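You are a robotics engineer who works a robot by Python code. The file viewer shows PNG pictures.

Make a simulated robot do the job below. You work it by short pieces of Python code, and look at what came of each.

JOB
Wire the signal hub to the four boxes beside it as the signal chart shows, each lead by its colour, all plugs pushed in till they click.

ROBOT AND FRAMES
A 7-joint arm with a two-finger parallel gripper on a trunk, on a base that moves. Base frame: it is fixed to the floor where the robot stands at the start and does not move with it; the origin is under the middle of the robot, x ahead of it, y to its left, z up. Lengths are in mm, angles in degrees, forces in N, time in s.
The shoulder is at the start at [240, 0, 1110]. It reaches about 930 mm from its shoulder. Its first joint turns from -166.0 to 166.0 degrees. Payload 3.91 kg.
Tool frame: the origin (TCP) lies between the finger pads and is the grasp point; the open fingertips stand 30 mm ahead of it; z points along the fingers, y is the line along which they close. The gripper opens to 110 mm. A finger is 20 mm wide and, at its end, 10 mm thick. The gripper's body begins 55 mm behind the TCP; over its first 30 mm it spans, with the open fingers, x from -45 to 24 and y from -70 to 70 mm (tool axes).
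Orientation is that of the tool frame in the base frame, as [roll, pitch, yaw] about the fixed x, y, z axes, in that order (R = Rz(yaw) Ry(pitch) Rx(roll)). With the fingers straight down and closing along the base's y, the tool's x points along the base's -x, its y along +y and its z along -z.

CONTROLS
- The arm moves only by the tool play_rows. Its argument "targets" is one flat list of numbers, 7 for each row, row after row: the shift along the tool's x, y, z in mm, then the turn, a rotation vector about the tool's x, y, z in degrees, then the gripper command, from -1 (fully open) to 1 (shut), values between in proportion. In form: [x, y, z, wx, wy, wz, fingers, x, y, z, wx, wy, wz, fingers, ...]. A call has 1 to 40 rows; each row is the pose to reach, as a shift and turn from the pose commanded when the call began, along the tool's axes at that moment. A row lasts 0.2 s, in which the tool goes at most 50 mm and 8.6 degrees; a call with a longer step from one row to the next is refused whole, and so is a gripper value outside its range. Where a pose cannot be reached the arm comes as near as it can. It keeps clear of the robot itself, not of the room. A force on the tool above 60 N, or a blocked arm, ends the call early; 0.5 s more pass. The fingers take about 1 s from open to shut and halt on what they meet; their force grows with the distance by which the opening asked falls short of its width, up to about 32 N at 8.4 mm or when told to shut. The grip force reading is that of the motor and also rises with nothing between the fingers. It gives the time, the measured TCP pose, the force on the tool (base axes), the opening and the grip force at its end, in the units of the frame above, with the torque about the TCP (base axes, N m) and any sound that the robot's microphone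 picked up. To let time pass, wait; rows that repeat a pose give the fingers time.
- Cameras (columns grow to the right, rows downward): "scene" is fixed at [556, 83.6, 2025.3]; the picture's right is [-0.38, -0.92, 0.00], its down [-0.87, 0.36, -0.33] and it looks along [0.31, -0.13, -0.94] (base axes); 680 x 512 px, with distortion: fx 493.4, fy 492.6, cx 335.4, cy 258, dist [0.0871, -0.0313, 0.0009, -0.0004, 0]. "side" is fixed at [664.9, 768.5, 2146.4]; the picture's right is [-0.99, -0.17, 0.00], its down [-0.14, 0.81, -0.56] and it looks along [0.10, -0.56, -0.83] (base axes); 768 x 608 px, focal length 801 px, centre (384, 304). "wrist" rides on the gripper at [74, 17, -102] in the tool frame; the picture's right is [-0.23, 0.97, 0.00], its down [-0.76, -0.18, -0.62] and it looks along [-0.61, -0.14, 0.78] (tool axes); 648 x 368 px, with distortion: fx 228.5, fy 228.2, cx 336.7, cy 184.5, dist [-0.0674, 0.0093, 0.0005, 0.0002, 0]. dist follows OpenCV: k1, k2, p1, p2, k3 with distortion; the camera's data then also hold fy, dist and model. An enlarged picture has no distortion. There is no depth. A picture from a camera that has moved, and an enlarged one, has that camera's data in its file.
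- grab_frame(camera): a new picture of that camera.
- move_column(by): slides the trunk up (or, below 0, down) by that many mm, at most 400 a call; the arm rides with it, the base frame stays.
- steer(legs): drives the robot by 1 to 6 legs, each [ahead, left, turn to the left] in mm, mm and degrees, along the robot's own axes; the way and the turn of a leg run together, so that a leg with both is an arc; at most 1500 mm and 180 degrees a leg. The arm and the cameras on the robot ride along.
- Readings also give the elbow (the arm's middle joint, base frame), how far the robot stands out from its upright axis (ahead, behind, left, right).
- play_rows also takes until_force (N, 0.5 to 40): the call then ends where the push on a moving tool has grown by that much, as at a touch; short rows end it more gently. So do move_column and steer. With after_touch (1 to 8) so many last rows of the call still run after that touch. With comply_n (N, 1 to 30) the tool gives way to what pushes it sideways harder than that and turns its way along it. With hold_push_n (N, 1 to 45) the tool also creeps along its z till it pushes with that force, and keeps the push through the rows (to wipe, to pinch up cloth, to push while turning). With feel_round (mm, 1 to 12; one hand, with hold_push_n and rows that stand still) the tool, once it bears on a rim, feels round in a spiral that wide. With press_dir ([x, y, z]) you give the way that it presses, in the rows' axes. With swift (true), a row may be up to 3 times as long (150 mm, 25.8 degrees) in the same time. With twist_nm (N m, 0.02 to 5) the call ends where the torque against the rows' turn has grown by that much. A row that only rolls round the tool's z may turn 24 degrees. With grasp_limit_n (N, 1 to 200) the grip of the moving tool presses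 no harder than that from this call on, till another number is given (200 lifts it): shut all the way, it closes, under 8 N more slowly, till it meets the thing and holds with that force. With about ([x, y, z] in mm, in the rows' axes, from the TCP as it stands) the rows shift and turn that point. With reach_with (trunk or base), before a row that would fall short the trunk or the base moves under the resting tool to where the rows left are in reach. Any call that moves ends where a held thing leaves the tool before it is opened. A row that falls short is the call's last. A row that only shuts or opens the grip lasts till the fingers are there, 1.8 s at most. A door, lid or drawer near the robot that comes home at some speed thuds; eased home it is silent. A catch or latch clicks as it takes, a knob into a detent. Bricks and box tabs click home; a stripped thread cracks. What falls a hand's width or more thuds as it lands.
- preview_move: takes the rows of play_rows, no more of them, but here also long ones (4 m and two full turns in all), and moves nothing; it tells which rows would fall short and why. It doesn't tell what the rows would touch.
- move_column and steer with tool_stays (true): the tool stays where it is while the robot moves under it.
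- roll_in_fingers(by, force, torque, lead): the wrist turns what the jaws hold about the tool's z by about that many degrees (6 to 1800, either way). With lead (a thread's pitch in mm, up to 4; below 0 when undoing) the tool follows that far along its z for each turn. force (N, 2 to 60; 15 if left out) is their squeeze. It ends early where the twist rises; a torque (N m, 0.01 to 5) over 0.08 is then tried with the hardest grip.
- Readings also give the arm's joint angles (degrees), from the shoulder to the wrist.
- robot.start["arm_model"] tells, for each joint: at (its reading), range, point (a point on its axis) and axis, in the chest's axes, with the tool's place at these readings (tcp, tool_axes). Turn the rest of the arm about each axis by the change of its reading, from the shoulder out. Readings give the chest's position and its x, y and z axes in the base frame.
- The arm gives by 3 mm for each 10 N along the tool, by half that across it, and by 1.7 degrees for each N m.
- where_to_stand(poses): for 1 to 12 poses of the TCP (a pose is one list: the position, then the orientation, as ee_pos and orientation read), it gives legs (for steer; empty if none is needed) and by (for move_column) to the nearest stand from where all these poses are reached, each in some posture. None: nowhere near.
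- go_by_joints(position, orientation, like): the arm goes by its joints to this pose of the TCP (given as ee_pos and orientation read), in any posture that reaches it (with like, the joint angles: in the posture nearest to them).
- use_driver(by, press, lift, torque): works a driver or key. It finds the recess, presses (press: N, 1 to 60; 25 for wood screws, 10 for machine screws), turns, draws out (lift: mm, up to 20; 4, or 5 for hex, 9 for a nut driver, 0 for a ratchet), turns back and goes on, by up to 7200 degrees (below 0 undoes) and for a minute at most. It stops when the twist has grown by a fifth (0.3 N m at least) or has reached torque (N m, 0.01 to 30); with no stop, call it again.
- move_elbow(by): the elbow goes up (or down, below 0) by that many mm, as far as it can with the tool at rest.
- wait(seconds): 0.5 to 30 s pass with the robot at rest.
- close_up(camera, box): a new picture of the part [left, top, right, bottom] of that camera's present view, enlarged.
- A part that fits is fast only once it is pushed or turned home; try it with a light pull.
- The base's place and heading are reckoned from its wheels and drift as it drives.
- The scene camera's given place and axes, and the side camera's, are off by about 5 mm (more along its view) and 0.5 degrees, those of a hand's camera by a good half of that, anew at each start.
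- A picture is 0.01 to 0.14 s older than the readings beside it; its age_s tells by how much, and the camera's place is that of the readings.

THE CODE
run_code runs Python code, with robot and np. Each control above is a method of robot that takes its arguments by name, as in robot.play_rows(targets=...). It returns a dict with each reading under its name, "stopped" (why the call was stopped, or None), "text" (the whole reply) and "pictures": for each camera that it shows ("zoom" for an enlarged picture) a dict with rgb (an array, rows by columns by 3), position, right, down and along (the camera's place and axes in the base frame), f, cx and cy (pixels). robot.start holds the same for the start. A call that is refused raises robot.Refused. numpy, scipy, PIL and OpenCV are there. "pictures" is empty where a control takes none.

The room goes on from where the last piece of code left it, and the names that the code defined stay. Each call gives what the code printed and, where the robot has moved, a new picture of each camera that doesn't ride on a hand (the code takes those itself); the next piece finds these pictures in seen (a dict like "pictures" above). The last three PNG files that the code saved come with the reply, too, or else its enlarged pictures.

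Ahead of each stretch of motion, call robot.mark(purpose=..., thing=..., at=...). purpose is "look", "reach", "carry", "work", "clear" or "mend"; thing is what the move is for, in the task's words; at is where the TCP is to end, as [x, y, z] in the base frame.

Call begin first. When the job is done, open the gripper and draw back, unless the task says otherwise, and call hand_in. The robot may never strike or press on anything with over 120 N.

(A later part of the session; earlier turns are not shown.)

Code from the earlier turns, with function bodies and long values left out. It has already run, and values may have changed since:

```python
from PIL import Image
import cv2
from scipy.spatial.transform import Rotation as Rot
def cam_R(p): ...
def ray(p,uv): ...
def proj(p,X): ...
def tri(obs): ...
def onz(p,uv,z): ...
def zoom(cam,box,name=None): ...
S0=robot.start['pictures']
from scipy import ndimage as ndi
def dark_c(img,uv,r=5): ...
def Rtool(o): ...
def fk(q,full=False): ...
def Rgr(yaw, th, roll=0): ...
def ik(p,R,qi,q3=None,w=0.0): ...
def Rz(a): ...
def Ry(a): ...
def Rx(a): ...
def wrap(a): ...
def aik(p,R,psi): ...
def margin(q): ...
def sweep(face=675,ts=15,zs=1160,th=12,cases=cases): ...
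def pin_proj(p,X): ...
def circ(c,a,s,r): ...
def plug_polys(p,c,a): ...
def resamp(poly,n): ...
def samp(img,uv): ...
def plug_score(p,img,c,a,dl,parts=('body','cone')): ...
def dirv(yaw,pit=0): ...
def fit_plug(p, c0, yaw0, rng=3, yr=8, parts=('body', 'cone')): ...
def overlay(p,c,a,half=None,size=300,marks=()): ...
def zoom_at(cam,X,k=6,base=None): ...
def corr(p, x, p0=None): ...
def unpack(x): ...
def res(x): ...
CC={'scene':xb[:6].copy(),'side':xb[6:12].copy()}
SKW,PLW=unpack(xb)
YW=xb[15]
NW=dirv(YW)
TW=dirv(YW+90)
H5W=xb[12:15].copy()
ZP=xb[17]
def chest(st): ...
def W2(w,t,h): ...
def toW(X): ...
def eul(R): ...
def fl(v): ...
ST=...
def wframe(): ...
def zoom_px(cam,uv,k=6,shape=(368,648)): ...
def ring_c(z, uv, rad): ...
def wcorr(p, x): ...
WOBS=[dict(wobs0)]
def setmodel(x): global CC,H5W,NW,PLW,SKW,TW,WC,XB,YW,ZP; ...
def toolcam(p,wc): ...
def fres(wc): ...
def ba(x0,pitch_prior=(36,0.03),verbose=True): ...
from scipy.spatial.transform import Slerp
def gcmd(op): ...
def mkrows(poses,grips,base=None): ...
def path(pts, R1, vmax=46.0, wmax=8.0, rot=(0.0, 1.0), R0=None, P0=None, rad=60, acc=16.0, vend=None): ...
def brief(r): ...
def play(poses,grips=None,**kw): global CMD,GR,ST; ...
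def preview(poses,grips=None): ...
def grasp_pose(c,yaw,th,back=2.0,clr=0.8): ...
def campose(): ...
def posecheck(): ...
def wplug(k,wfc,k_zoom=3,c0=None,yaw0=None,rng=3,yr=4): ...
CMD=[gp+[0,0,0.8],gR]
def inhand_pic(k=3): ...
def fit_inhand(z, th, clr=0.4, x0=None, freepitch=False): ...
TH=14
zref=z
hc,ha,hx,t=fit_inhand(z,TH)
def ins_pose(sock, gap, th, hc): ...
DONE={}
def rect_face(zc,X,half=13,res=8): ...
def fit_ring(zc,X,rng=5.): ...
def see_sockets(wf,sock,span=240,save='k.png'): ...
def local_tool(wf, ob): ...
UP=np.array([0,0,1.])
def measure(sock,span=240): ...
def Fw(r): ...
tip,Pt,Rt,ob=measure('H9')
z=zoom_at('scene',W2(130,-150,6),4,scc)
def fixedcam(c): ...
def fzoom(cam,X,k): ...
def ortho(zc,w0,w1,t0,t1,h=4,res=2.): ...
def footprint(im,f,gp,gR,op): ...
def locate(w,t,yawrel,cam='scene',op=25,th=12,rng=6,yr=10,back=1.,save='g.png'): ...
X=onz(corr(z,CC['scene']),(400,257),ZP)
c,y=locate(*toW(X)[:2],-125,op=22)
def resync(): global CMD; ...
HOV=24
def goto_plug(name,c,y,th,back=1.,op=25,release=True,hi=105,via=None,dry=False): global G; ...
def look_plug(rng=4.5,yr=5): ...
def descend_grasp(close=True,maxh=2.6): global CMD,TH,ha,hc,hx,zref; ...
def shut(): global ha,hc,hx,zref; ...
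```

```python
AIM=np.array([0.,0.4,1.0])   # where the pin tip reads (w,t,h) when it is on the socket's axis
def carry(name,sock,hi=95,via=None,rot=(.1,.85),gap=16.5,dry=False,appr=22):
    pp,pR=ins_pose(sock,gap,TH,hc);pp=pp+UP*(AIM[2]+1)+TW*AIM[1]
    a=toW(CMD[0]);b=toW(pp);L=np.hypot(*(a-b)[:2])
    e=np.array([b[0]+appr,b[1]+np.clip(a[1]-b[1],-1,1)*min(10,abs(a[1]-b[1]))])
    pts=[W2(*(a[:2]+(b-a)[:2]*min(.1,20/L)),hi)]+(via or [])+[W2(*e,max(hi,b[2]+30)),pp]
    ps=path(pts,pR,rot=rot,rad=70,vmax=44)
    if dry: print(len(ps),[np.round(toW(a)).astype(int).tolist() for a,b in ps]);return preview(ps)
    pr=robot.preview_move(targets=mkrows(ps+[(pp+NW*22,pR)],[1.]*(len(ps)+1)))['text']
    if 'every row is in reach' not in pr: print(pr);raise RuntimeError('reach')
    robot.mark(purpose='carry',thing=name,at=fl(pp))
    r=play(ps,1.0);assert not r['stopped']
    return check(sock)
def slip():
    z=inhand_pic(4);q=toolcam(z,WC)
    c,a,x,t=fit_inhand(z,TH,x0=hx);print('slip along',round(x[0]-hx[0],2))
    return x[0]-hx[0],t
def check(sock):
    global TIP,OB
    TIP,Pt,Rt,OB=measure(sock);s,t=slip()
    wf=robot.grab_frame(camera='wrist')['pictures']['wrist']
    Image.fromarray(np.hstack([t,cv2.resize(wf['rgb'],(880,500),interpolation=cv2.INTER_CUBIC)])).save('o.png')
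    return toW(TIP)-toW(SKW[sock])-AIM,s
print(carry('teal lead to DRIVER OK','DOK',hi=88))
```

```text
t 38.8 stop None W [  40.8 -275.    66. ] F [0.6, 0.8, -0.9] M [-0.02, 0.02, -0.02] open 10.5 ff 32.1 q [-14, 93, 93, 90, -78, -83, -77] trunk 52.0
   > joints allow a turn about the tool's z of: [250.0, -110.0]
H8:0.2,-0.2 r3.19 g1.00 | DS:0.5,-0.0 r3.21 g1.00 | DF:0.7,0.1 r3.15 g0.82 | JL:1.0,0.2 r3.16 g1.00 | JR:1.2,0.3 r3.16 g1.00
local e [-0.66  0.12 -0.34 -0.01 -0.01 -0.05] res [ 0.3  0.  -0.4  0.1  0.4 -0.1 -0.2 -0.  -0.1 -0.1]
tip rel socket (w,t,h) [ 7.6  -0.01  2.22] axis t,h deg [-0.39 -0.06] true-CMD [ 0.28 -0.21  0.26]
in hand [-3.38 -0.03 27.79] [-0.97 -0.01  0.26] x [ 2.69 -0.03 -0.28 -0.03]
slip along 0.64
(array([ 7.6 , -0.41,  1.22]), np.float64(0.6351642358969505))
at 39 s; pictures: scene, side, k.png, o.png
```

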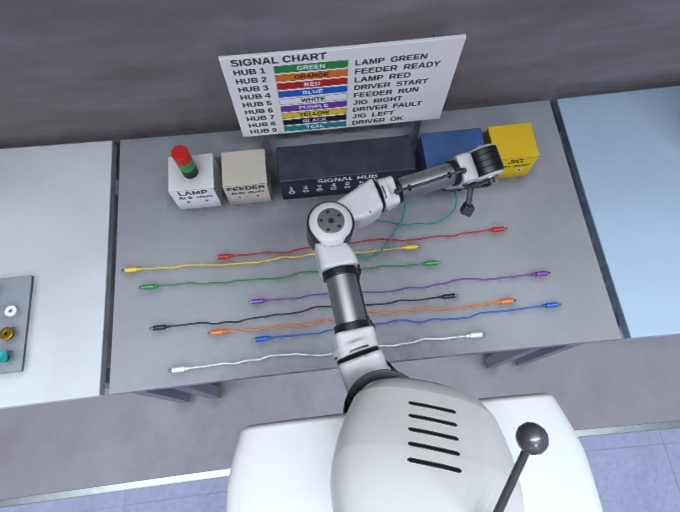

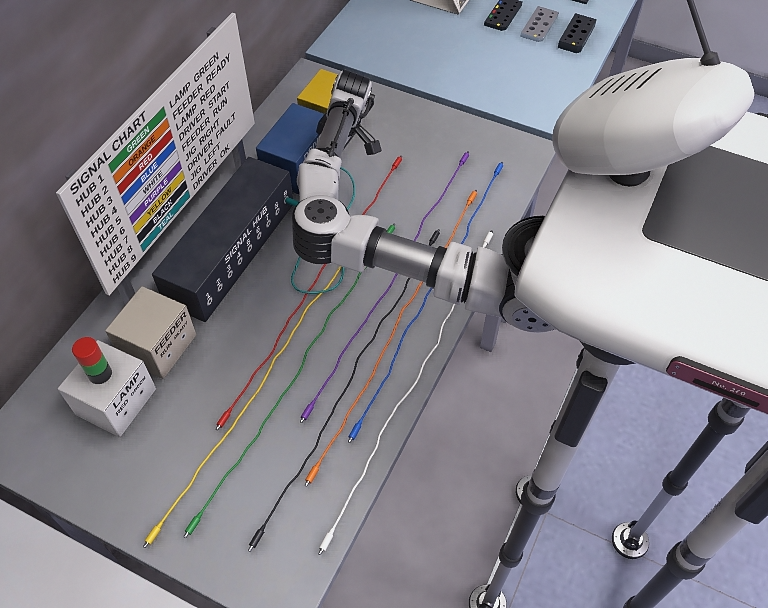

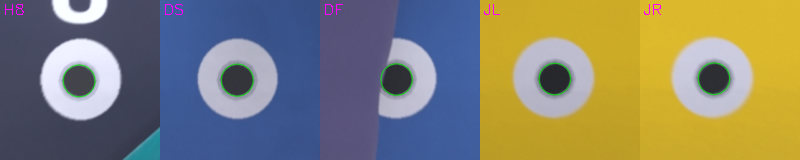

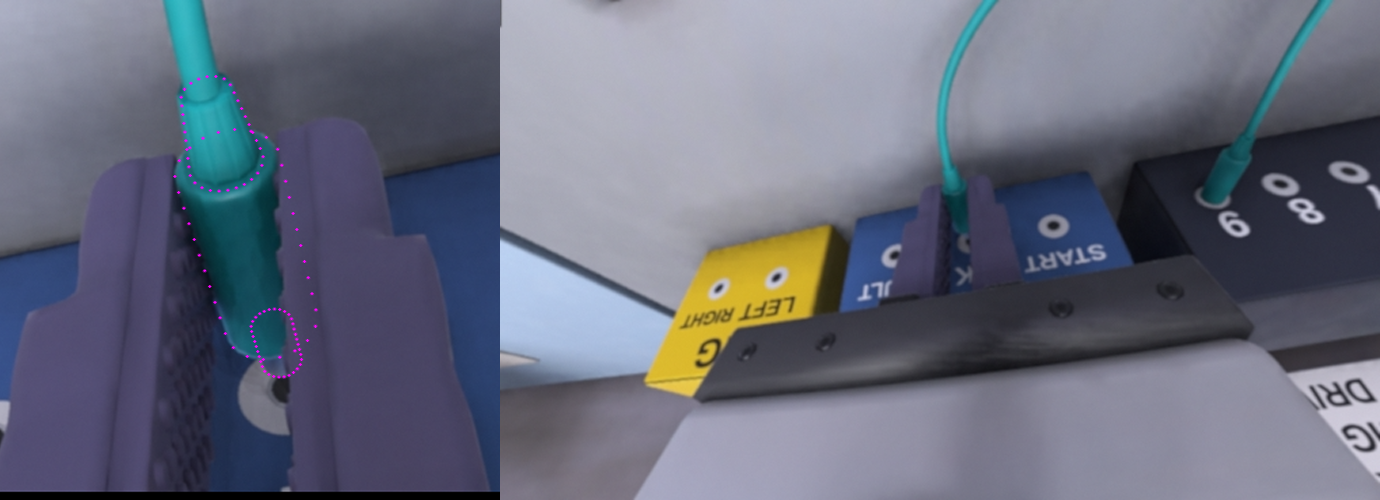

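```python
def offs(sock): 
    global TIP,OB
    TIP,Pt,Rt,OB=measure(sock);return toW(TIP)-toW(SKW[sock])-AIM
def wvec(d): return -d[0]*NW+d[1]*TW+d[2]*UP
LOG=[]
def insert(colour,sock):
    global CMD
    robot.mark(purpose='work',thing=f'push the {colour} plug into {sock} till it clicks',at=fl(ins_pose(sock,0,TH,hc)[0]))
    e=toW(TIP)-toW(SKW[sock])-AIM;R_=CMD[1]
    assert len(OB)>=2 and abs(e[1])<6 and abs(e[2])<6,'bad measure'
    r=play(path([CMD[0]-wvec(e-[2.4,0,0])],R_,acc=5),1.0)
    e=offs(sock);print('at mouth',e)
    p0=CMD[0]-wvec([0,e[1]*.8,e[2]*.8]);end=e[0]+8.6+4.0
    ps=([(p0,R_)] if np.hypot(e[1],e[2])>.6 else [])+[(p0+NW*s,R_) for s in np.linspace(0,end,10)[1:]]
    r=play(ps,1.0,until_force=17);snap='snap' in r['text'] or 'click' in r['text']
    F=Fw(r);e=offs(sock);print('pushed',e,F,'snap',snap)
    if not snap or e[0]>-7.3: return False
    return pull(colour,sock)
def pull(colour,sock):
    F=Fw(ST);R_=CMD[1];p0=CMD[0].copy();e0=toW(TIP)-toW(SKW[sock]);u=max(-F[0],0)*.25
    r=play([(p0-NW*s,R_) for s in [u*.5,u+.3]+list(u+np.arange(1.1,5.2,.55))],1.0,until_force=float(max(-F[0],0)+2.5))
    e=offs(sock);ok=bool(r['stopped']) and abs(e[0]-e0[0])<.6 and 'heard' not in r['text']
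    print('after pull',e,Fw(r),'held',ok);LOG.append((colour,sock,e,ok))
    if r['stopped']: resync()
    if ok: DONE[sock]=colour
    return ok
hc=hc+ha*0.6
print(insert('teal','DOK'))
def overview(save='m.png',cam='scene'):
    ims=[]
    for tc in(330,-230):
        zc=fzoom(cam,W2(200,tc,0),2.3);im,f=ortho(zc,-20,470,tc-280,tc+280,res=1.25)
        for t in range(-500,601,100):
            for w in range(0,451,100):
                q=tuple(np.round(f(W2(w,t,0))).astype(int));cv2.drawMarker(im,q,(0,0,0),cv2.MARKER_CROSS,6,1)
                if w==0: cv2.putText(im,str(t),(q[0]-14,14),0,.4,(255,0,255),1)
        ims.append(im)
    Image.fromarray(np.hstack(ims)).save(save)
overview()
```

```text
t 39.5 stop None W [  38.1 -274.3   66.3] F [0.8, 0.1, 0.1] M [-0.01, 0.0, -0.01] open 10.5 ff 32.5 q [-14, 93, 93, 89, -78, -83, -76] trunk 52.0
   > joints allow a turn about the tool's z of: [250.0, -100.0]
H8:0.6,1.9 r3.19 g0.98 | DS:1.1,1.8 r3.21 g1.00 | DF:1.4,1.7 r3.18 g1.00 | JL:1.7,1.6 r3.17 g1.00 | JR:1.9,1.6 r3.16 g1.00
local e [-1.29 -1.07  0.62 -0.02  0.03  0.04] res [ 0.1 -0.1 -0.2  0.   0.2 -0.1 -0.1  0.1 -0.1  0. ]
tip rel socket (w,t,h) [3.57 0.53 1.43] axis t,h deg [-0.38 -0.02] true-CMD [ 2.06 -0.08  0.66]
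at mouth [3.57 0.13 0.43]
t 41.6 stop None W [  24.2 -276.1   65.1] F [-10.5, 8.2, -0.5] M [0.23, 0.33, 0.14] open 10.4 ff 31.7 q [-13, 92, 93, 86, -79, -84, -74] trunk 52.0
   > joints allow a turn about the tool's z of: [240.0, -100.0]
   > heard: snap
H8:0.1,1.7 r3.19 g0.98 | DS:0.9,1.7 r3.19 g1.00 | DF:1.4,1.7 r3.16 g1.00 | JL:2.1,1.7 r3.16 g1.00 | JR:2.6,1.7 r3.15 g1.00
local e [-1.11 -0.99  0.1  -0.02  0.05  0.01] res [ 0.1 -0.1 -0.2  0.1  0.3 -0.1 -0.1  0.  -0.2  0. ]
tip rel socket (w,t,h) [-8.94  0.1   0.67] axis t,h deg [-0.3  -0.72] true-CMD [ 5.41 -0.57  0.65]
pushed [-8.94 -0.3  -0.33] [-12.45   4.75  -0.5 ] snap True
t 43.8 stop None W [  24.8 -275.9   64.6] F [6.0, -2.5, -2.0] M [-0.06, -0.07, -0.05] open 10.4 ff 31.7 q [-13, 93, 93, 87, -79, -82, -75] trunk 52.0
   > joints allow a turn about the tool's z of: [240.0, -100.0]
H8:-0.1,0.5 r3.17 g1.00 | DS:1.1,0.6 r3.18 g1.00 | DF:2.1,0.7 r3.16 g1.00 | JL:3.1,0.8 r3.14 g1.00 | JR:3.7,0.8 r3.14 g1.00
local e [-1.58 -0.07 -1.1  -0.01  0.02 -0.04] res [ 0.2 -0.  -0.2  0.1  0.1 -0.2 -0.1  0.  -0.1 -0. ]
tip rel socket (w,t,h) [-8.84  0.16  0.76] axis t,h deg [-0.31  0.37] true-CMD [-2.06 -0.37  0.11]
after pull [-8.84 -0.24 -0.24] [ 6.47 -0.63 -2.  ] held False
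False
at 44 s; pictures: scene, side, k.png, m.png
```

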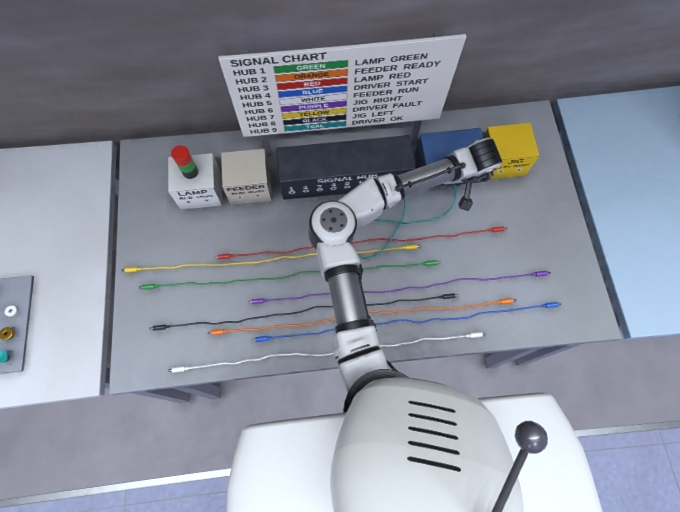

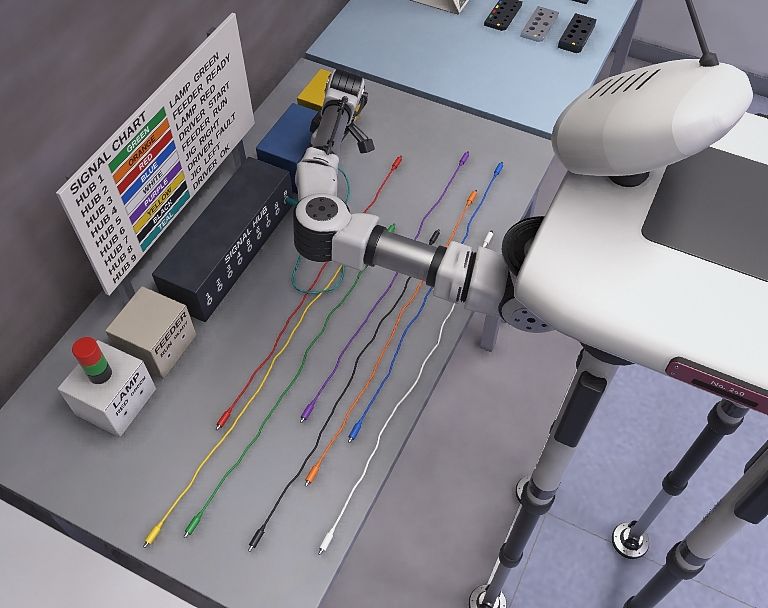

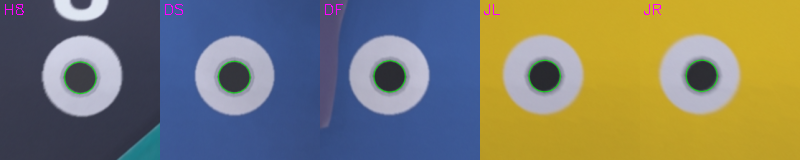

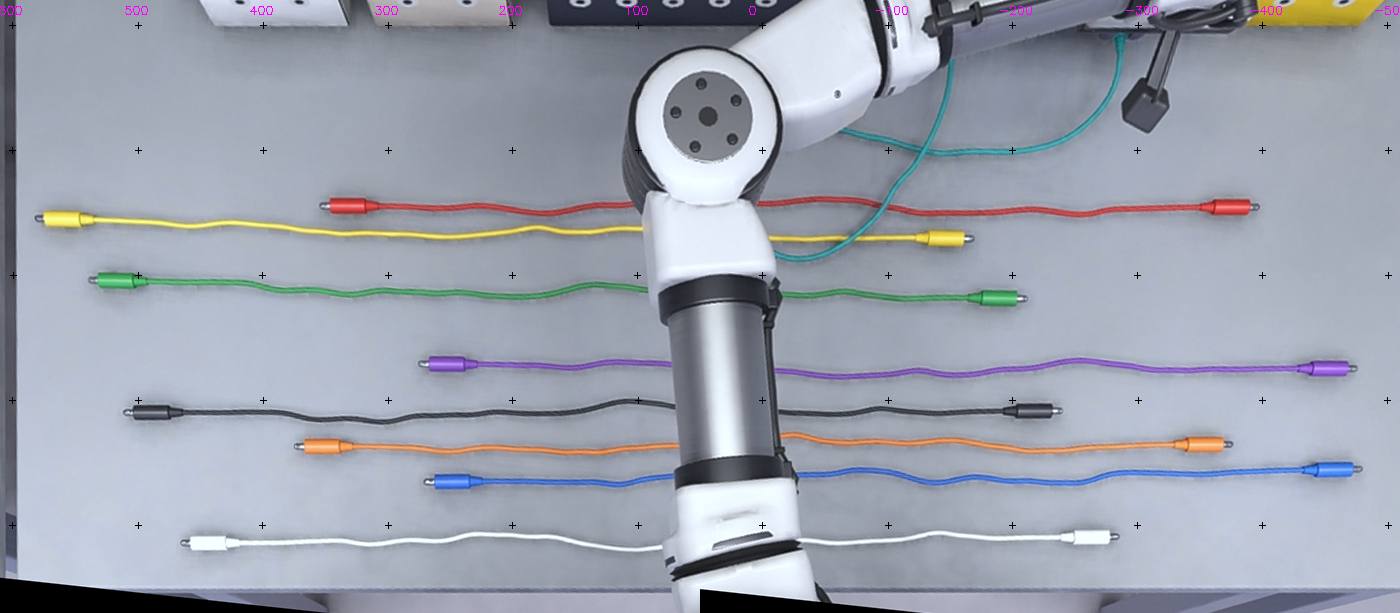

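```python
DONE['DOK']='teal'
def pull(colour,sock):
    F=Fw(ST);R_=CMD[1];p0=CMD[0].copy();e0=toW(TIP)-toW(SKW[sock]);u=max(-F[0],0)*.25
    r=play([(p0-NW*s,R_) for s in [u*.5,u+.3]+list(u+np.arange(1.1,4.5,.55))],1.0,until_force=3.5)
    e=offs(sock);F=Fw(r);ok=(bool(r['stopped']) or F[0]>2) and abs(e[0]-e0[0])<.6 and 'heard' not in r['text']
    print('after pull',e,F,'held',ok);LOG.append((colour,sock,e,ok))
    if r['stopped']: resync()
    if ok: DONE[sock]=colour
    return ok
AIM=np.array([0.,0.3,0.9])
w,t,_=toW(PLW['red_R'])
c,y=locate(w,t,-90,rng=3,yr=4)
goto_plug('red lead, right plug',c,y,12,back=2.)
```

```text
plug at w,t 146.6 -373.7 yaw rel -89.9 score 870
t 45.2 stop None W [  25.3 -274.3   65.4] F [-0.2, -0.7, 0.7] M [-0.03, -0.01, -0.02] open 25.6 ff 0.1 q [-13, 93, 93, 87, -79, -83, -75] trunk 54.0
   > mean force: [0.81, -0.15, -0.89]
   > joints allow a turn about the tool's z of: [240.0, -100.0]
t 48.7 stop None W [ 145.7 -366.6   54.7] F [0.2, 0.1, -0.8] M [-0.04, 0.0, 0.0] open 25.6 ff 0.1 q [-9, 88, 89, 94, -90, -79, 5] trunk 54.0
   > joints allow a turn about the tool's z of: [160.0, -170.0]
cam-tool minus CMD [-1.06 -2.09  0.38] [ 0.1   0.14 -0.12] | reading minus CMD [ 0.57 -1.37 -0.69] [ 0.06  0.19 -0.19]
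plug shift [ 0.4  -1.13  0.  ] yaw -0.1 score 688
at 49 s; pictures: scene, side, g.png, o.png
```

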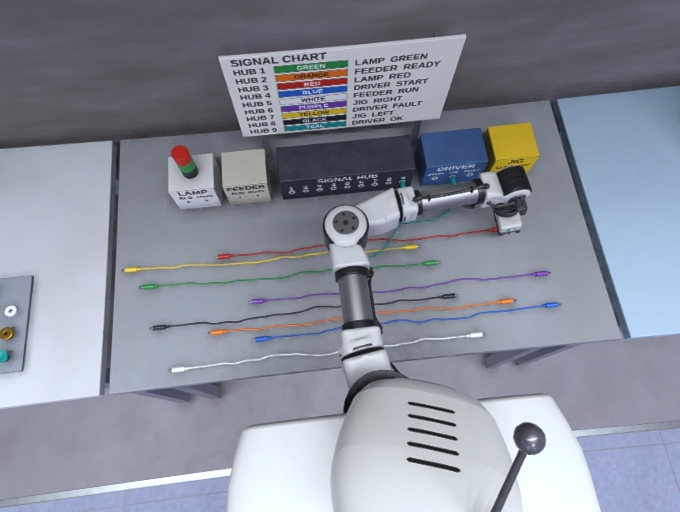

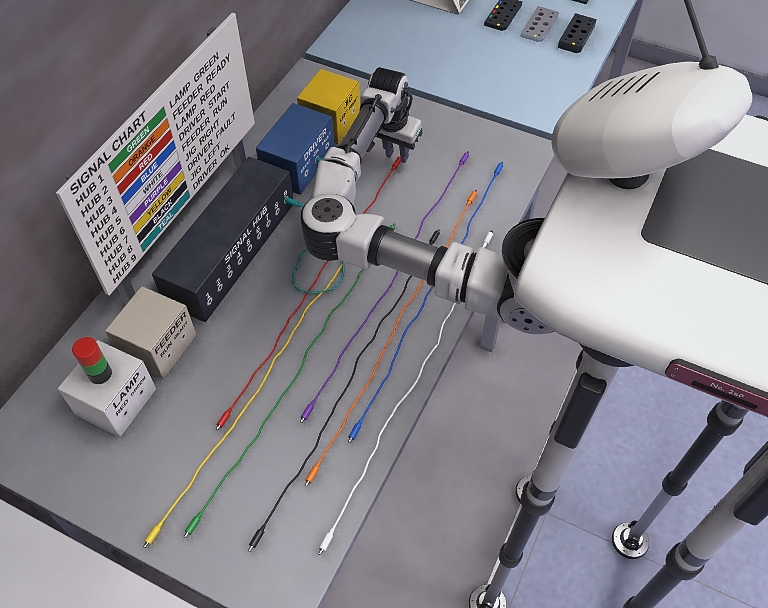

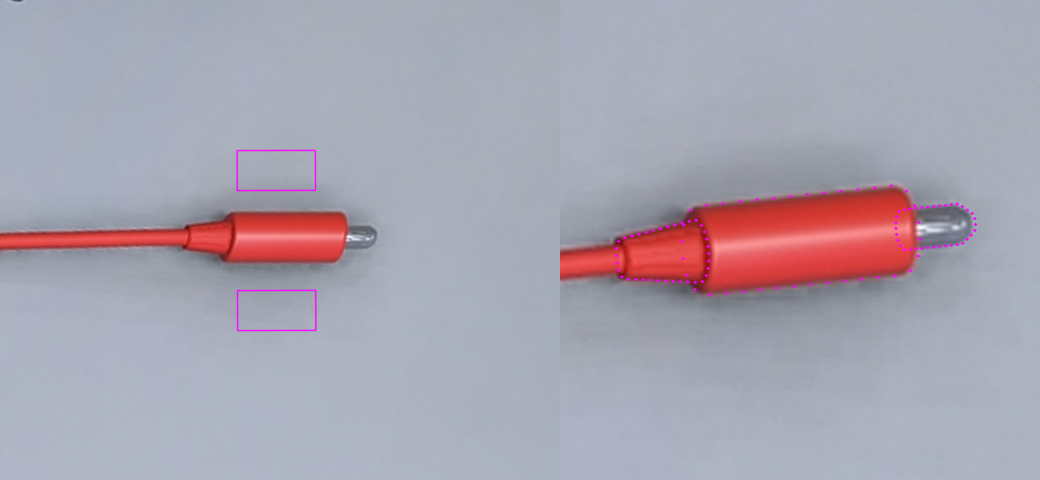

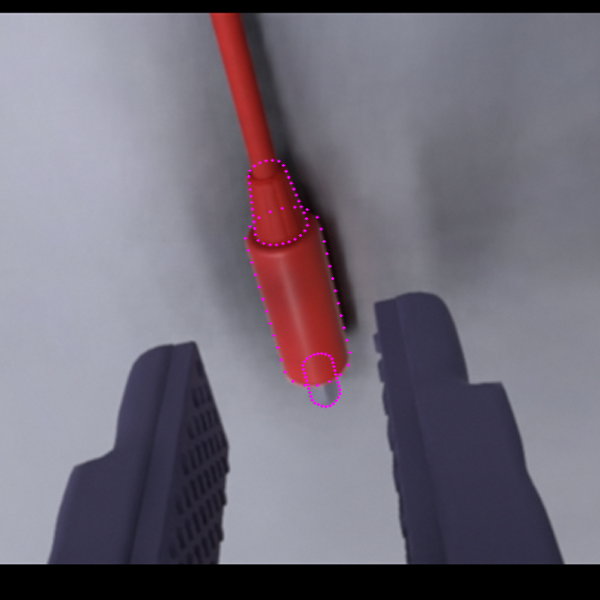

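```python
assert descend_grasp()
print(carry('red lead to HUB 3','H3',hi=100,rot=(.05,.75)))
overview()
```

```text
t 51.5 stop stopped in row 12: the force on the tool changed by as much as was asked; the commanded pose now lies on the row's line, as far along as the tool got W [ 145.2 -364.8   30.6] F [0.0, -1.2, -0.1] M [0.03, -0.03, -0.01] open 25.4 ff 0.0 q [-9, 86, 91, 94, -88, -77, 5] trunk 54.0
   > joints allow a turn about the tool's z of: [160.0, -180.0]
   > stopped in row 12: the force on the tool changed by as much as was asked; the commanded pose now lies on the row's line, as far along as the tool got
touch height -0.2 xy off [-0.48 -1.  ]
t 52.3 stop None W [ 146.3 -364.2   30.7] F [0.2, 0.9, 0.0] M [-0.04, 0.02, -0.02] open 10.5 ff 32.1 q [-9, 86, 91, 94, -88, -77, 5] trunk 54.0
   > mean force: [0.13, 0.3, 0.14]
   > joints allow a turn about the tool's z of: [160.0, -180.0]
in hand [-4.04  0.17 27.26] [-0.98  0.01  0.21] x [3.38 0.17 0.14 0.09]
t 56.4 stop None W [37.1 72.  66.3] F [0.0, 0.2, -0.4] M [-0.04, 0.02, -0.01] open 10.5 ff 31.9 q [-59, 92, 90, 105, -83, -81, -46] trunk 54.0
   > joints allow a turn about the tool's z of: [210.0, -140.0]
H1:-1.2,1.4 r3.19 g1.00 | H2:-1.0,1.3 r3.19 g0.98 | H4:-3.4,0.5 r3.81 g0.30 X | H5:-0.5,1.3 r3.18 g1.00 | H6:-0.2,1.3 r3.16 g1.00 | H7:0.0,1.3 r3.16 g1.00 | H8:0.3,1.3 r3.15 g1.00 | FRDY:-1.5,1.4 r3.19 g1.00
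local e [ 0.91 -1.12 -0.15 -0.01  0.06  0.01] res [ 0.1 -0.1  0.1 -0.   0.1  0.1 -0.1 -0.1 -0.1  0.  -0.2  0.  -0.3  0.1]
tip rel socket (w,t,h) [6.05 0.87 2.64] axis t,h deg [ 0.41 -0.09] true-CMD [-1.29  0.33  0.8 ]
in hand [-3.49 -1.1  27.14] [-0.98 -0.05  0.21] x [ 2.82 -1.1  -0.98  0.1 ]
slip along -0.56
(array([6.05, 0.57, 1.74]), np.float64(-0.5592596225471715))
at 56 s; pictures: scene, side, k.png, o.png, m.png
```

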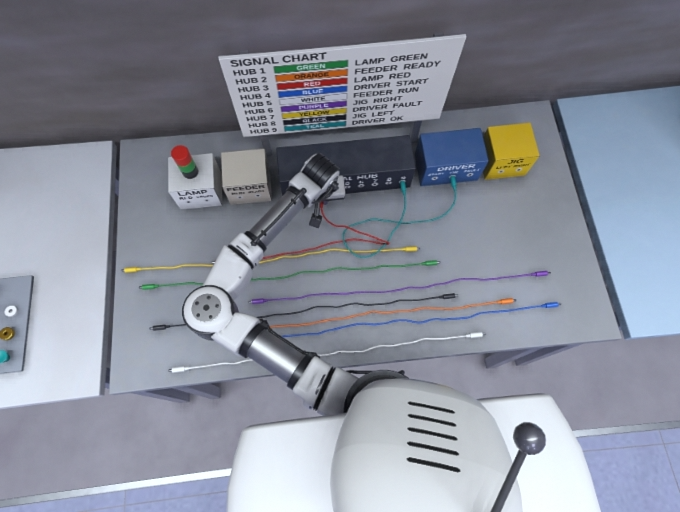

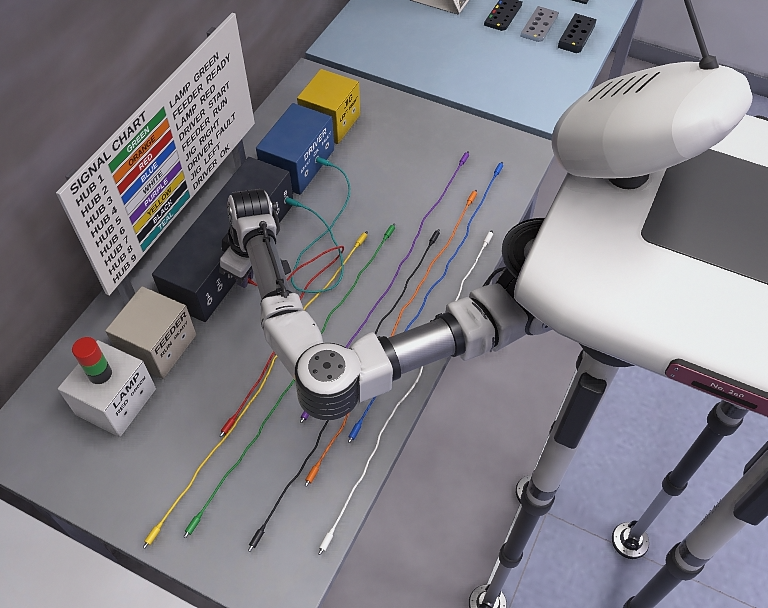

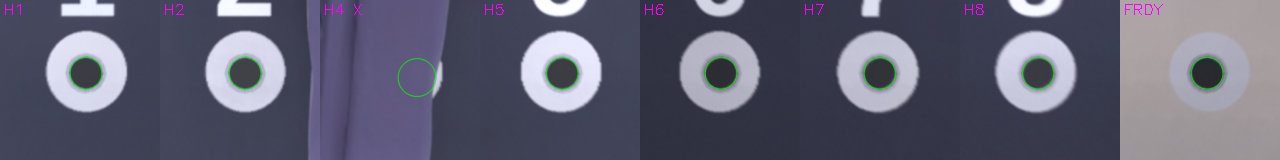

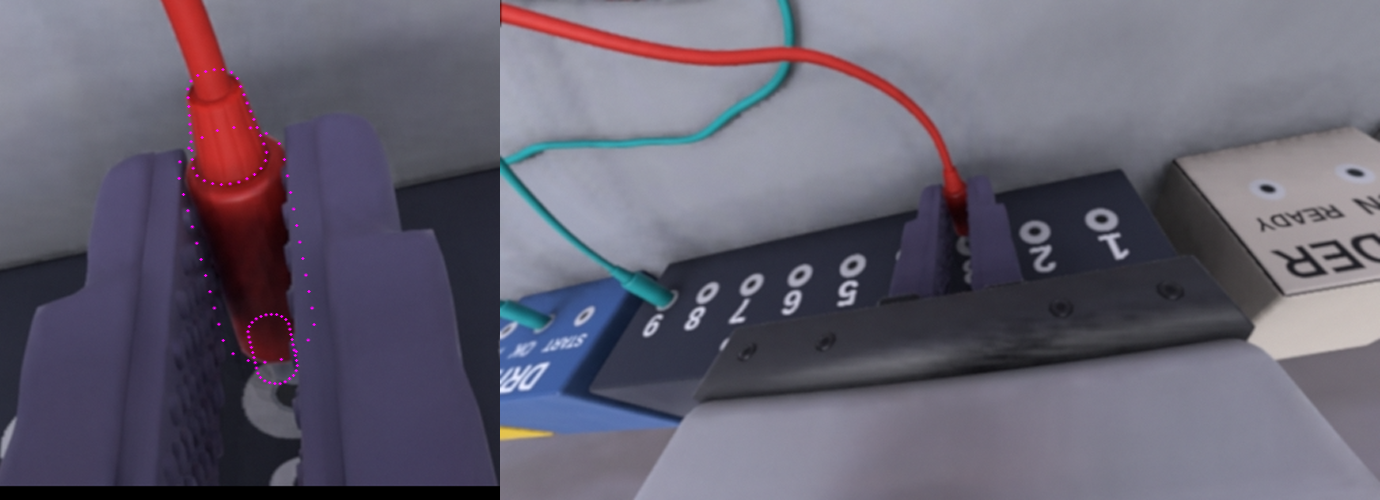

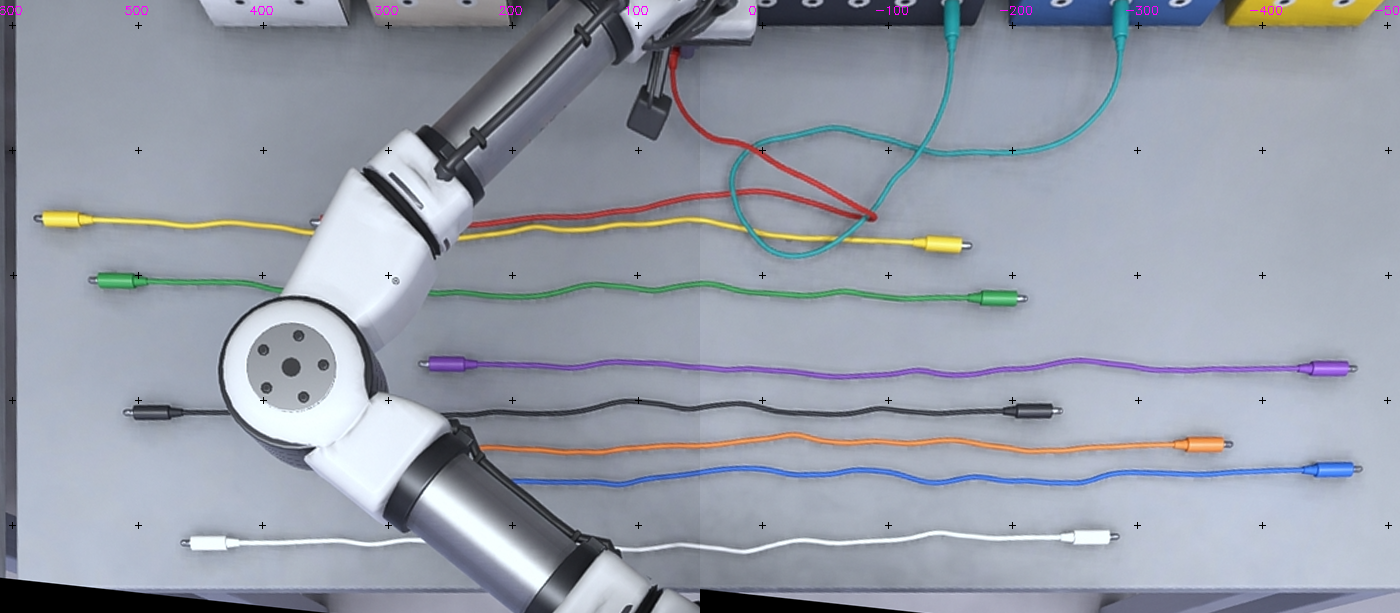

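```python
def fit_inhand(z,th,clr=0.4,x0=None):
    q=toolcam(z,WC);s_,c_=np.sin(np.radians(th)),np.cos(np.radians(th))
    ax=np.array([-c_,0,s_]);upv=np.array([-s_,0,-c_]);base=np.array([0,0.05,30.])+upv*(6-clr-10*s_)
    mmpx=150/z['f'];im=(90*np.log(z['rgb'].astype(np.float32)+12))
    s=max(.2/mmpx,.7);img=cv2.GaussianBlur(im,(0,0),s)
    xs=np.arange(-4,9,.1);sc=[plug_score(q,img,base+ax*x,ax,s) for x in xs];x=xs[np.argmax(ndi.gaussian_filter1d(sc,1.5))]
    c=base+ax*x;print('in hand',c,'x',round(x,2))
    return c,ax,np.array([x,0,0,0]),overlay(q,c,ax,size=500,half=30)
hc,ha,hx,t1=fit_inhand(zref,TH);s,t2=slip();Image.fromarray(np.hstack([t1,t2])).save('o.png')
offs('H3');print(insert('red','H3'))
```

```text
in hand [-3.96  0.05 27.24] x 3.3
in hand [-4.25  0.05 27.3 ] x 3.6
slip along 0.3
H1:-1.2,1.4 r3.19 g1.00 | H2:-1.0,1.3 r3.19 g0.98 | H4:-3.5,-0.4 r3.52 g0.23 X | H5:-0.5,1.3 r3.18 g1.00 | H6:-0.2,1.3 r3.16 g1.00 | H7:0.0,1.3 r3.16 g1.00 | H8:0.3,1.3 r3.16 g1.00 | FRDY:-1.5,1.4 r3.18 g1.00
local e [ 0.91 -1.12 -0.15 -0.01  0.06  0.01] res [ 0.1 -0.1  0.1 -0.   0.1  0.1 -0.1 -0.  -0.1  0.  -0.2  0.  -0.3  0.1]
tip rel socket (w,t,h) [6.13 0.58 2.64] axis t,h deg [-0.02 -0.09] true-CMD [-1.29  0.33  0.8 ]
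t 57.2 stop None W [36.  72.4 64.8] F [-0.3, 0.0, 0.4] M [-0.01, 0.02, 0.01] open 10.6 ff 32.3 q [-59, 92, 90, 104, -83, -81, -46] trunk 54.0
   > joints allow a turn about the tool's z of: [210.0, -140.0]
H1:0.7,-0.1 r3.23 g1.00 | H2:0.5,-0.1 r3.22 g1.00 | H4:-2.3,0.1 r3.47 g0.27 X | H5:-0.0,-0.2 r3.21 g1.00 | H6:-0.1,-0.1 r3.20 g1.00 | H7:-0.4,-0.2 r3.20 g1.00 | H8:-0.6,-0.2 r3.19 g1.00 | FRDY:1.1,-0.0 r3.21 g1.00
local e [-0.26  0.11  0.79  0.01  0.01  0.02] res [ 0.  -0.  -0.  -0.1  0.1  0.2 -0.1 -0.1  0.   0.   0.   0.  -0.1  0. ]
tip rel socket (w,t,h) [3.02 0.11 0.54] axis t,h deg [-0.06 -0.  ] true-CMD [-0.63  0.17  0.39]
at mouth [ 3.02 -0.19 -0.36]
t 59.4 stop None W [24.4 72.7 66.1] F [-9.4, 5.2, 1.8] M [0.09, 0.16, 0.04] open 10.6 ff 31.4 q [-57, 91, 90, 101, -83, -82, -44] trunk 54.0
   > joints allow a turn about the tool's z of: [210.0, -130.0]
   > heard: snap
H1:-0.1,2.2 r3.18 g1.00 | H2:0.2,2.2 r3.17 g1.00 | H4:0.9,2.2 r3.21 g0.55 X | H5:1.3,2.2 r3.17 g1.00 | H6:1.7,2.3 r3.16 g1.00 | H7:2.1,2.3 r3.15 g1.00 | H8:2.4,2.3 r3.15 g1.00 | FRDY:-0.8,2.1 r3.18 g0.98
local e [-0.61 -1.39 -0.02 -0.03  0.03 -0.02] res [ 0.1 -0.  -0.  -0.1  0.   0.1 -0.1 -0.1 -0.  -0.   0.  -0.  -0.   0.1]
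tip rel socket (w,t,h) [-8.65  0.2   0.77] axis t,h deg [-0.   -0.55] true-CMD [3.07 0.02 0.64]
pushed [-8.65 -0.1  -0.13] [-10.51   2.21   1.8 ] snap True
t 61.0 stop stopped in row 6: the force on the tool changed by as much as was asked; the commanded pose now lies on the row's line, as far along as the tool got W [24.6 72.9 65.9] F [0.3, -0.9, -0.1] M [-0.03, -0.03, -0.02] open 10.6 ff 31.5 q [-57, 91, 90, 102, -83, -81, -45] trunk 57.0
   > joints allow a turn about the tool's z of: [210.0, -130.0]
   > stopped in row 6: the force on the tool changed by as much as was asked; the commanded pose now lies on the row's line, as far along as the tool got
H1:0.5,0.2 r3.22 g1.00 | H2:0.4,0.2 r3.21 g1.00 | H4:0.5,0.2 r3.20 g0.63 X | H5:0.6,0.2 r3.19 g0.98 | H6:0.8,0.3 r3.17 g1.00 | H7:0.9,0.3 r3.17 g1.00 | H8:1.1,0.3 r3.17 g1.00 | FRDY:0.7,0.0 r3.21 g1.00
local e [-0.2  -0.09  0.05  0.01  0.1  -0.02] res [ 0.1 -0.1  0.1  0.   0.1  0.  -0.2 -0.1 -0.1 -0.  -0.   0.1 -0.2  0.1]
tip rel socket (w,t,h) [-8.64  0.2   0.81] axis t,h deg [-0.07 -0.03] true-CMD [-0.55 -0.68 -0.18]
after pull [-8.64 -0.1  -0.09] [ 0.55 -0.77 -0.1 ] held True
True
at 61 s; pictures: scene, side, o.png, k.png
```

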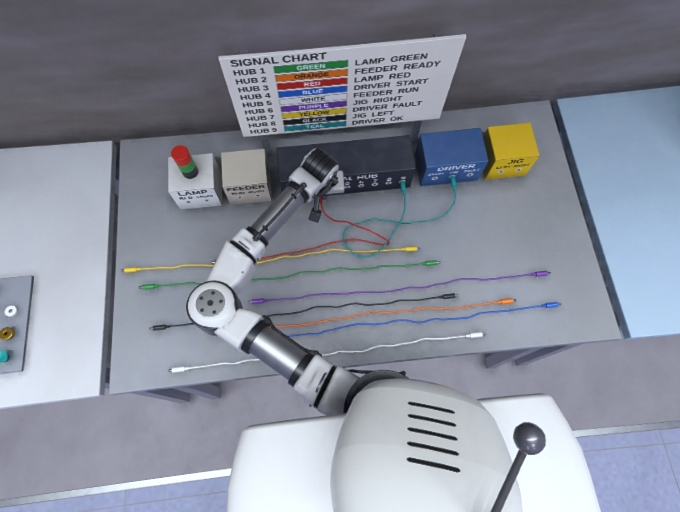

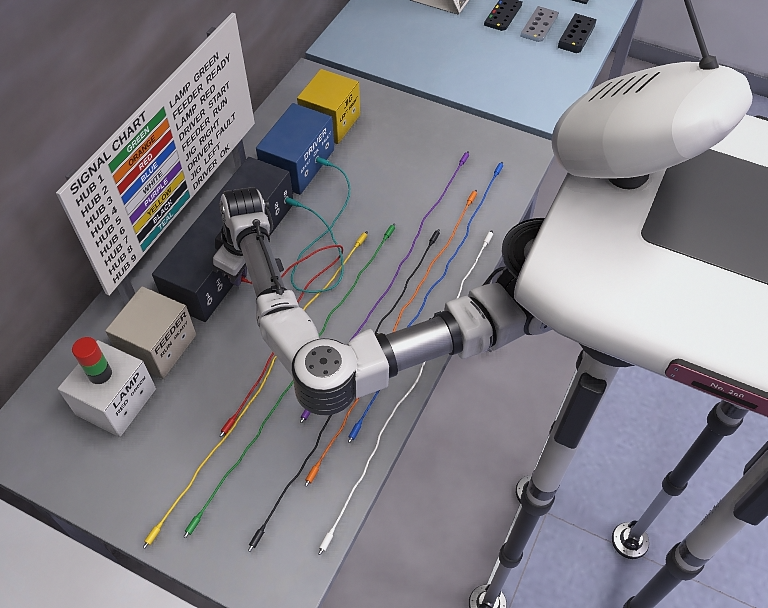

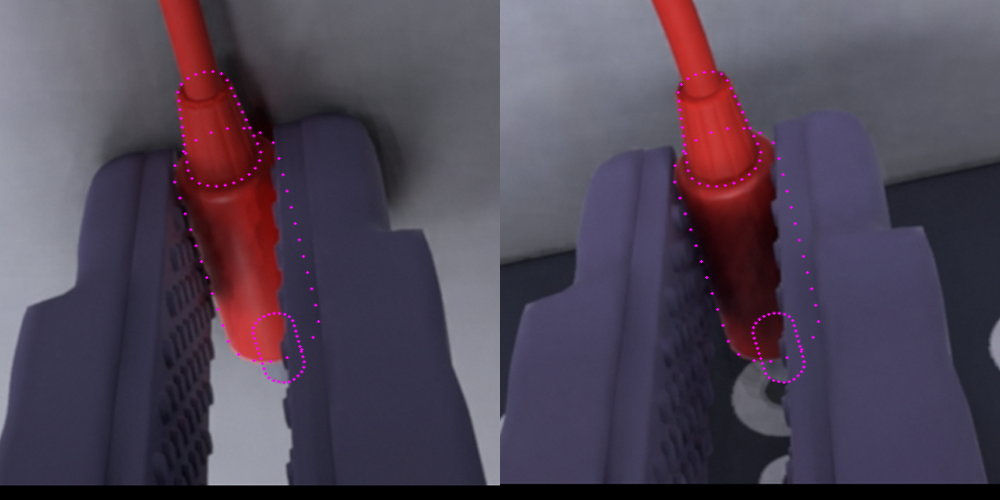

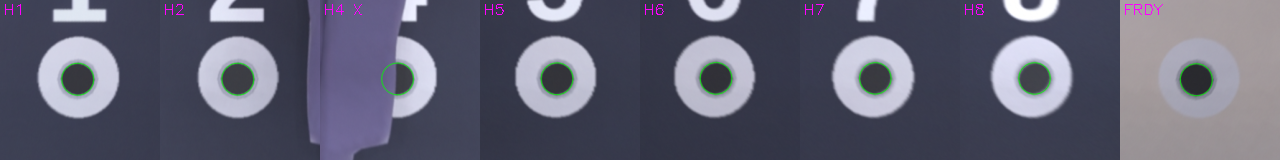

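```python
WOBS.append(OB)
X=onz(fixedcam('side'),(228,425),ZP);print(toW(X))
c,y=locate(*toW(X)[:2],90,cam='side',op=22,back=2)
```

```text
[158.69 337.46   6.  ]
plug at w,t 159.7 337.1 yaw rel 87.8 score 689
at 61 s; pictures: g.png
```

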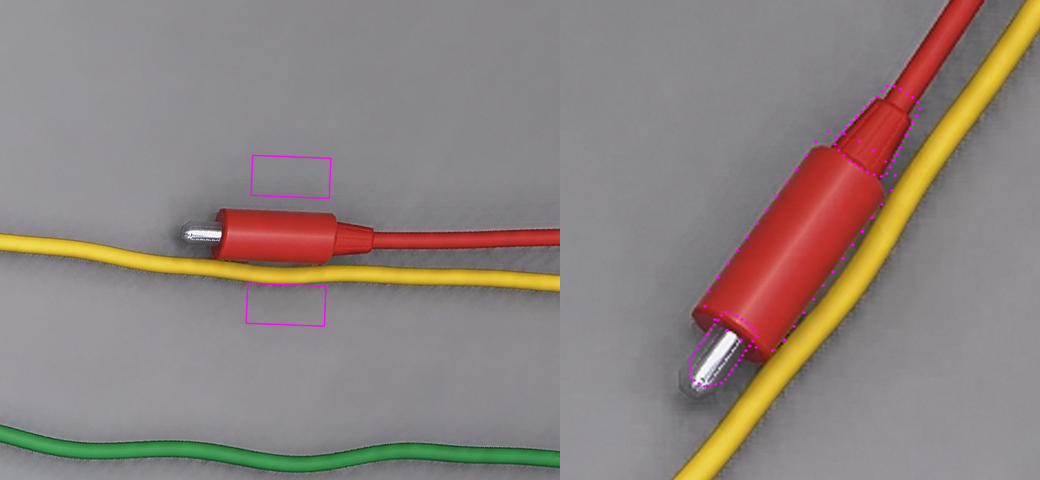

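```python
w,t,_=toW(PLW['yellow_L'])
c,y=locate(w,t,89,rng=3,yr=4)
goto_plug('yellow lead, left plug',c,y,12,back=2.,hi=115)
```

```text
plug at w,t 155.8 559.4 yaw rel 88.4 score 860
t 61.7 stop None W [24.7 73.  65.8] F [-0.8, -0.2, -0.4] M [0.04, -0.02, 0.0] open 25.7 ff 0.1 q [-57, 91, 90, 102, -83, -81, -45] trunk 57.0
   > mean force: [0.46, -0.17, -0.19]
   > joints allow a turn about the tool's z of: [210.0, -130.0]
t 65.4 stop None W [156.8 553.1  54.3] F [0.6, 0.3, -0.6] M [0.02, -0.02, -0.02] open 25.7 ff 0.1 q [-82, 90, 91, 64, -79, -85, -71] trunk 57.0
   > joints allow a turn about the tool's z of: [240.0, -100.0]
cam-tool minus CMD [-0.82  2.39 -0.33] [-0.03 -0.1  -0.04] | reading minus CMD [-0.2   2.14 -1.09] [-0.09  0.03 -0.03]
plug shift [-0.51  1.04  0.  ] yaw 0.6 score 757
at 65 s; pictures: scene, side, g.png, o.png
```

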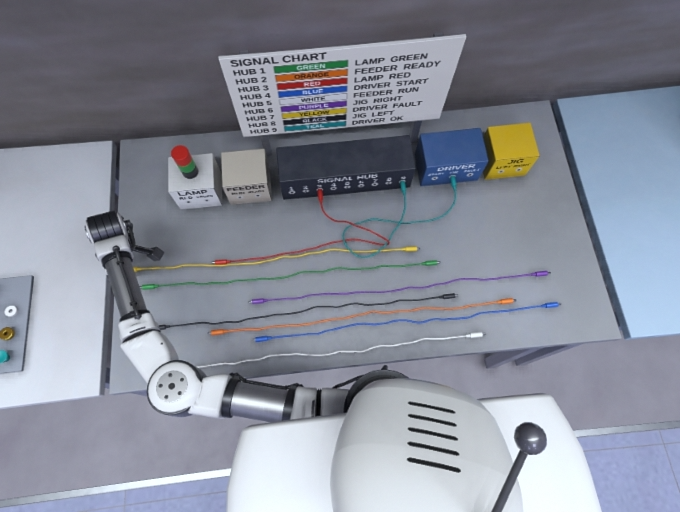

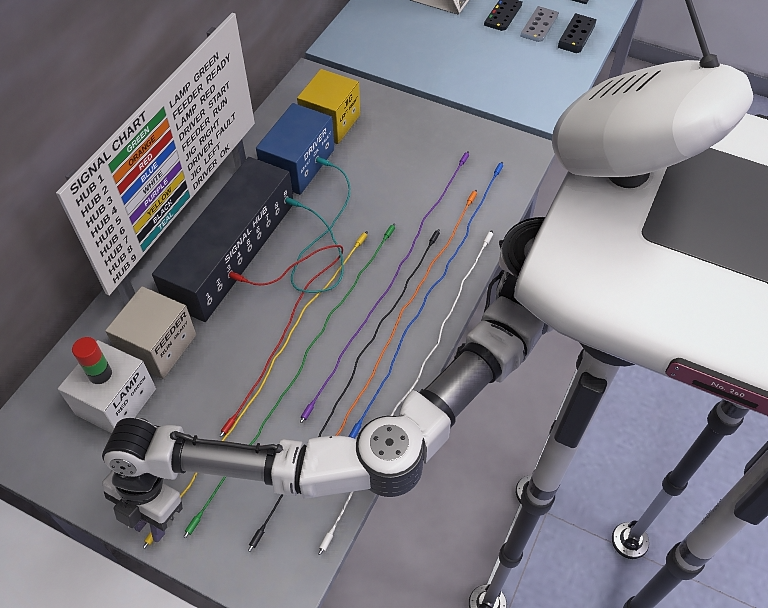

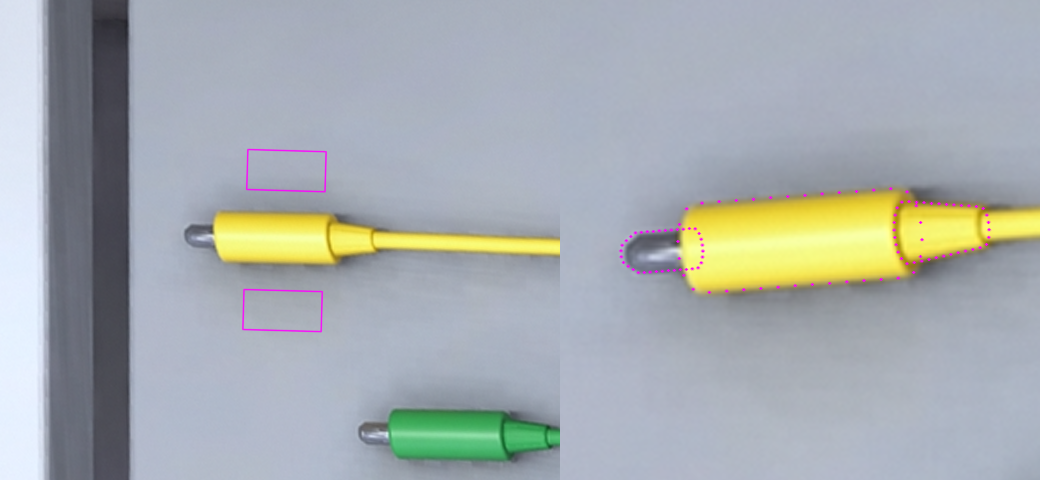

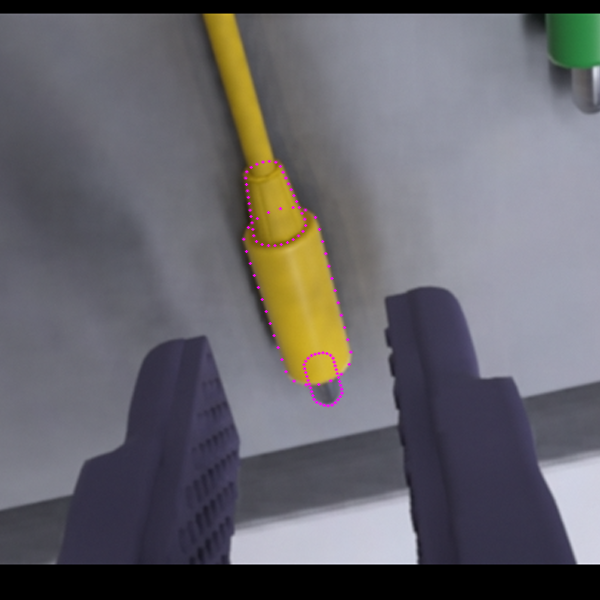

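```python
assert descend_grasp()
print(carry('yellow lead to HUB 7','H7',hi=115,via=[W2(90,380,125)],rot=(.05,.6)))
overview()
```

```text
t 68.0 stop stopped in row 10: the force on the tool changed by as much as was asked; the commanded pose now lies on the row's line, as far along as the tool got W [155.4 549.8  30.9] F [0.1, 0.0, 0.3] M [0.02, -0.03, -0.01] open 25.7 ff 0.1 q [-82, 88, 92, 64, -78, -84, -72] trunk 55.0
   > joints allow a turn about the tool's z of: [240.0, -100.0]
   > stopped in row 10: the force on the tool changed by as much as was asked; the commanded pose now lies on the row's line, as far along as the tool got
touch height -0.2 xy off [-0.23  1.14]
t 68.7 stop None W [155.9 549.9  31.4] F [0.1, 1.4, 0.7] M [0.0, -0.01, 0.01] open 10.7 ff 31.9 q [-82, 88, 92, 64, -78, -84, -72] trunk 55.0
   > mean force: [-0.29, 0.01, 0.09]
   > joints allow a turn about the tool's z of: [240.0, -100.0]
in hand [-2.79  0.05 26.99] x 2.1
t 73.6 stop None W [ 38.3 -71.1  64.3] F [-0.5, 0.6, -0.4] M [-0.02, -0.02, 0.04] open 10.7 ff 32.0 q [-42, 91, 90, 104, -80, -84, -62] trunk 55.0
   > joints allow a turn about the tool's z of: [230.0, -110.0]
H2:-0.8,0.7 r3.17 g1.00 | H4:-0.4,0.7 r3.18 g0.98 | H5:-0.2,0.7 r3.18 g0.98 | H6:0.1,0.8 r3.18 g0.98 | H8:-2.5,0.9 r4.00 g0.35 X | DS:2.0,0.9 r3.14 g1.00
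local e [-0.31 -0.49 -0.87 -0.01  0.06 -0.02] res [-0.   0.1 -0.   0.  -0.   0.1  0.1 -0.2 -0.2  0. ]
tip rel socket (w,t,h) [7.41 0.38 1.53] axis t,h deg [-0.02  0.21] true-CMD [ 0.2   0.08 -0.49]
in hand [-3.18  0.05 27.08] x 2.5
slip along 0.4
(array([7.41, 0.08, 0.63]), np.float64(0.40000000000000036))
at 74 s; pictures: scene, side, k.png, o.png, m.png
```

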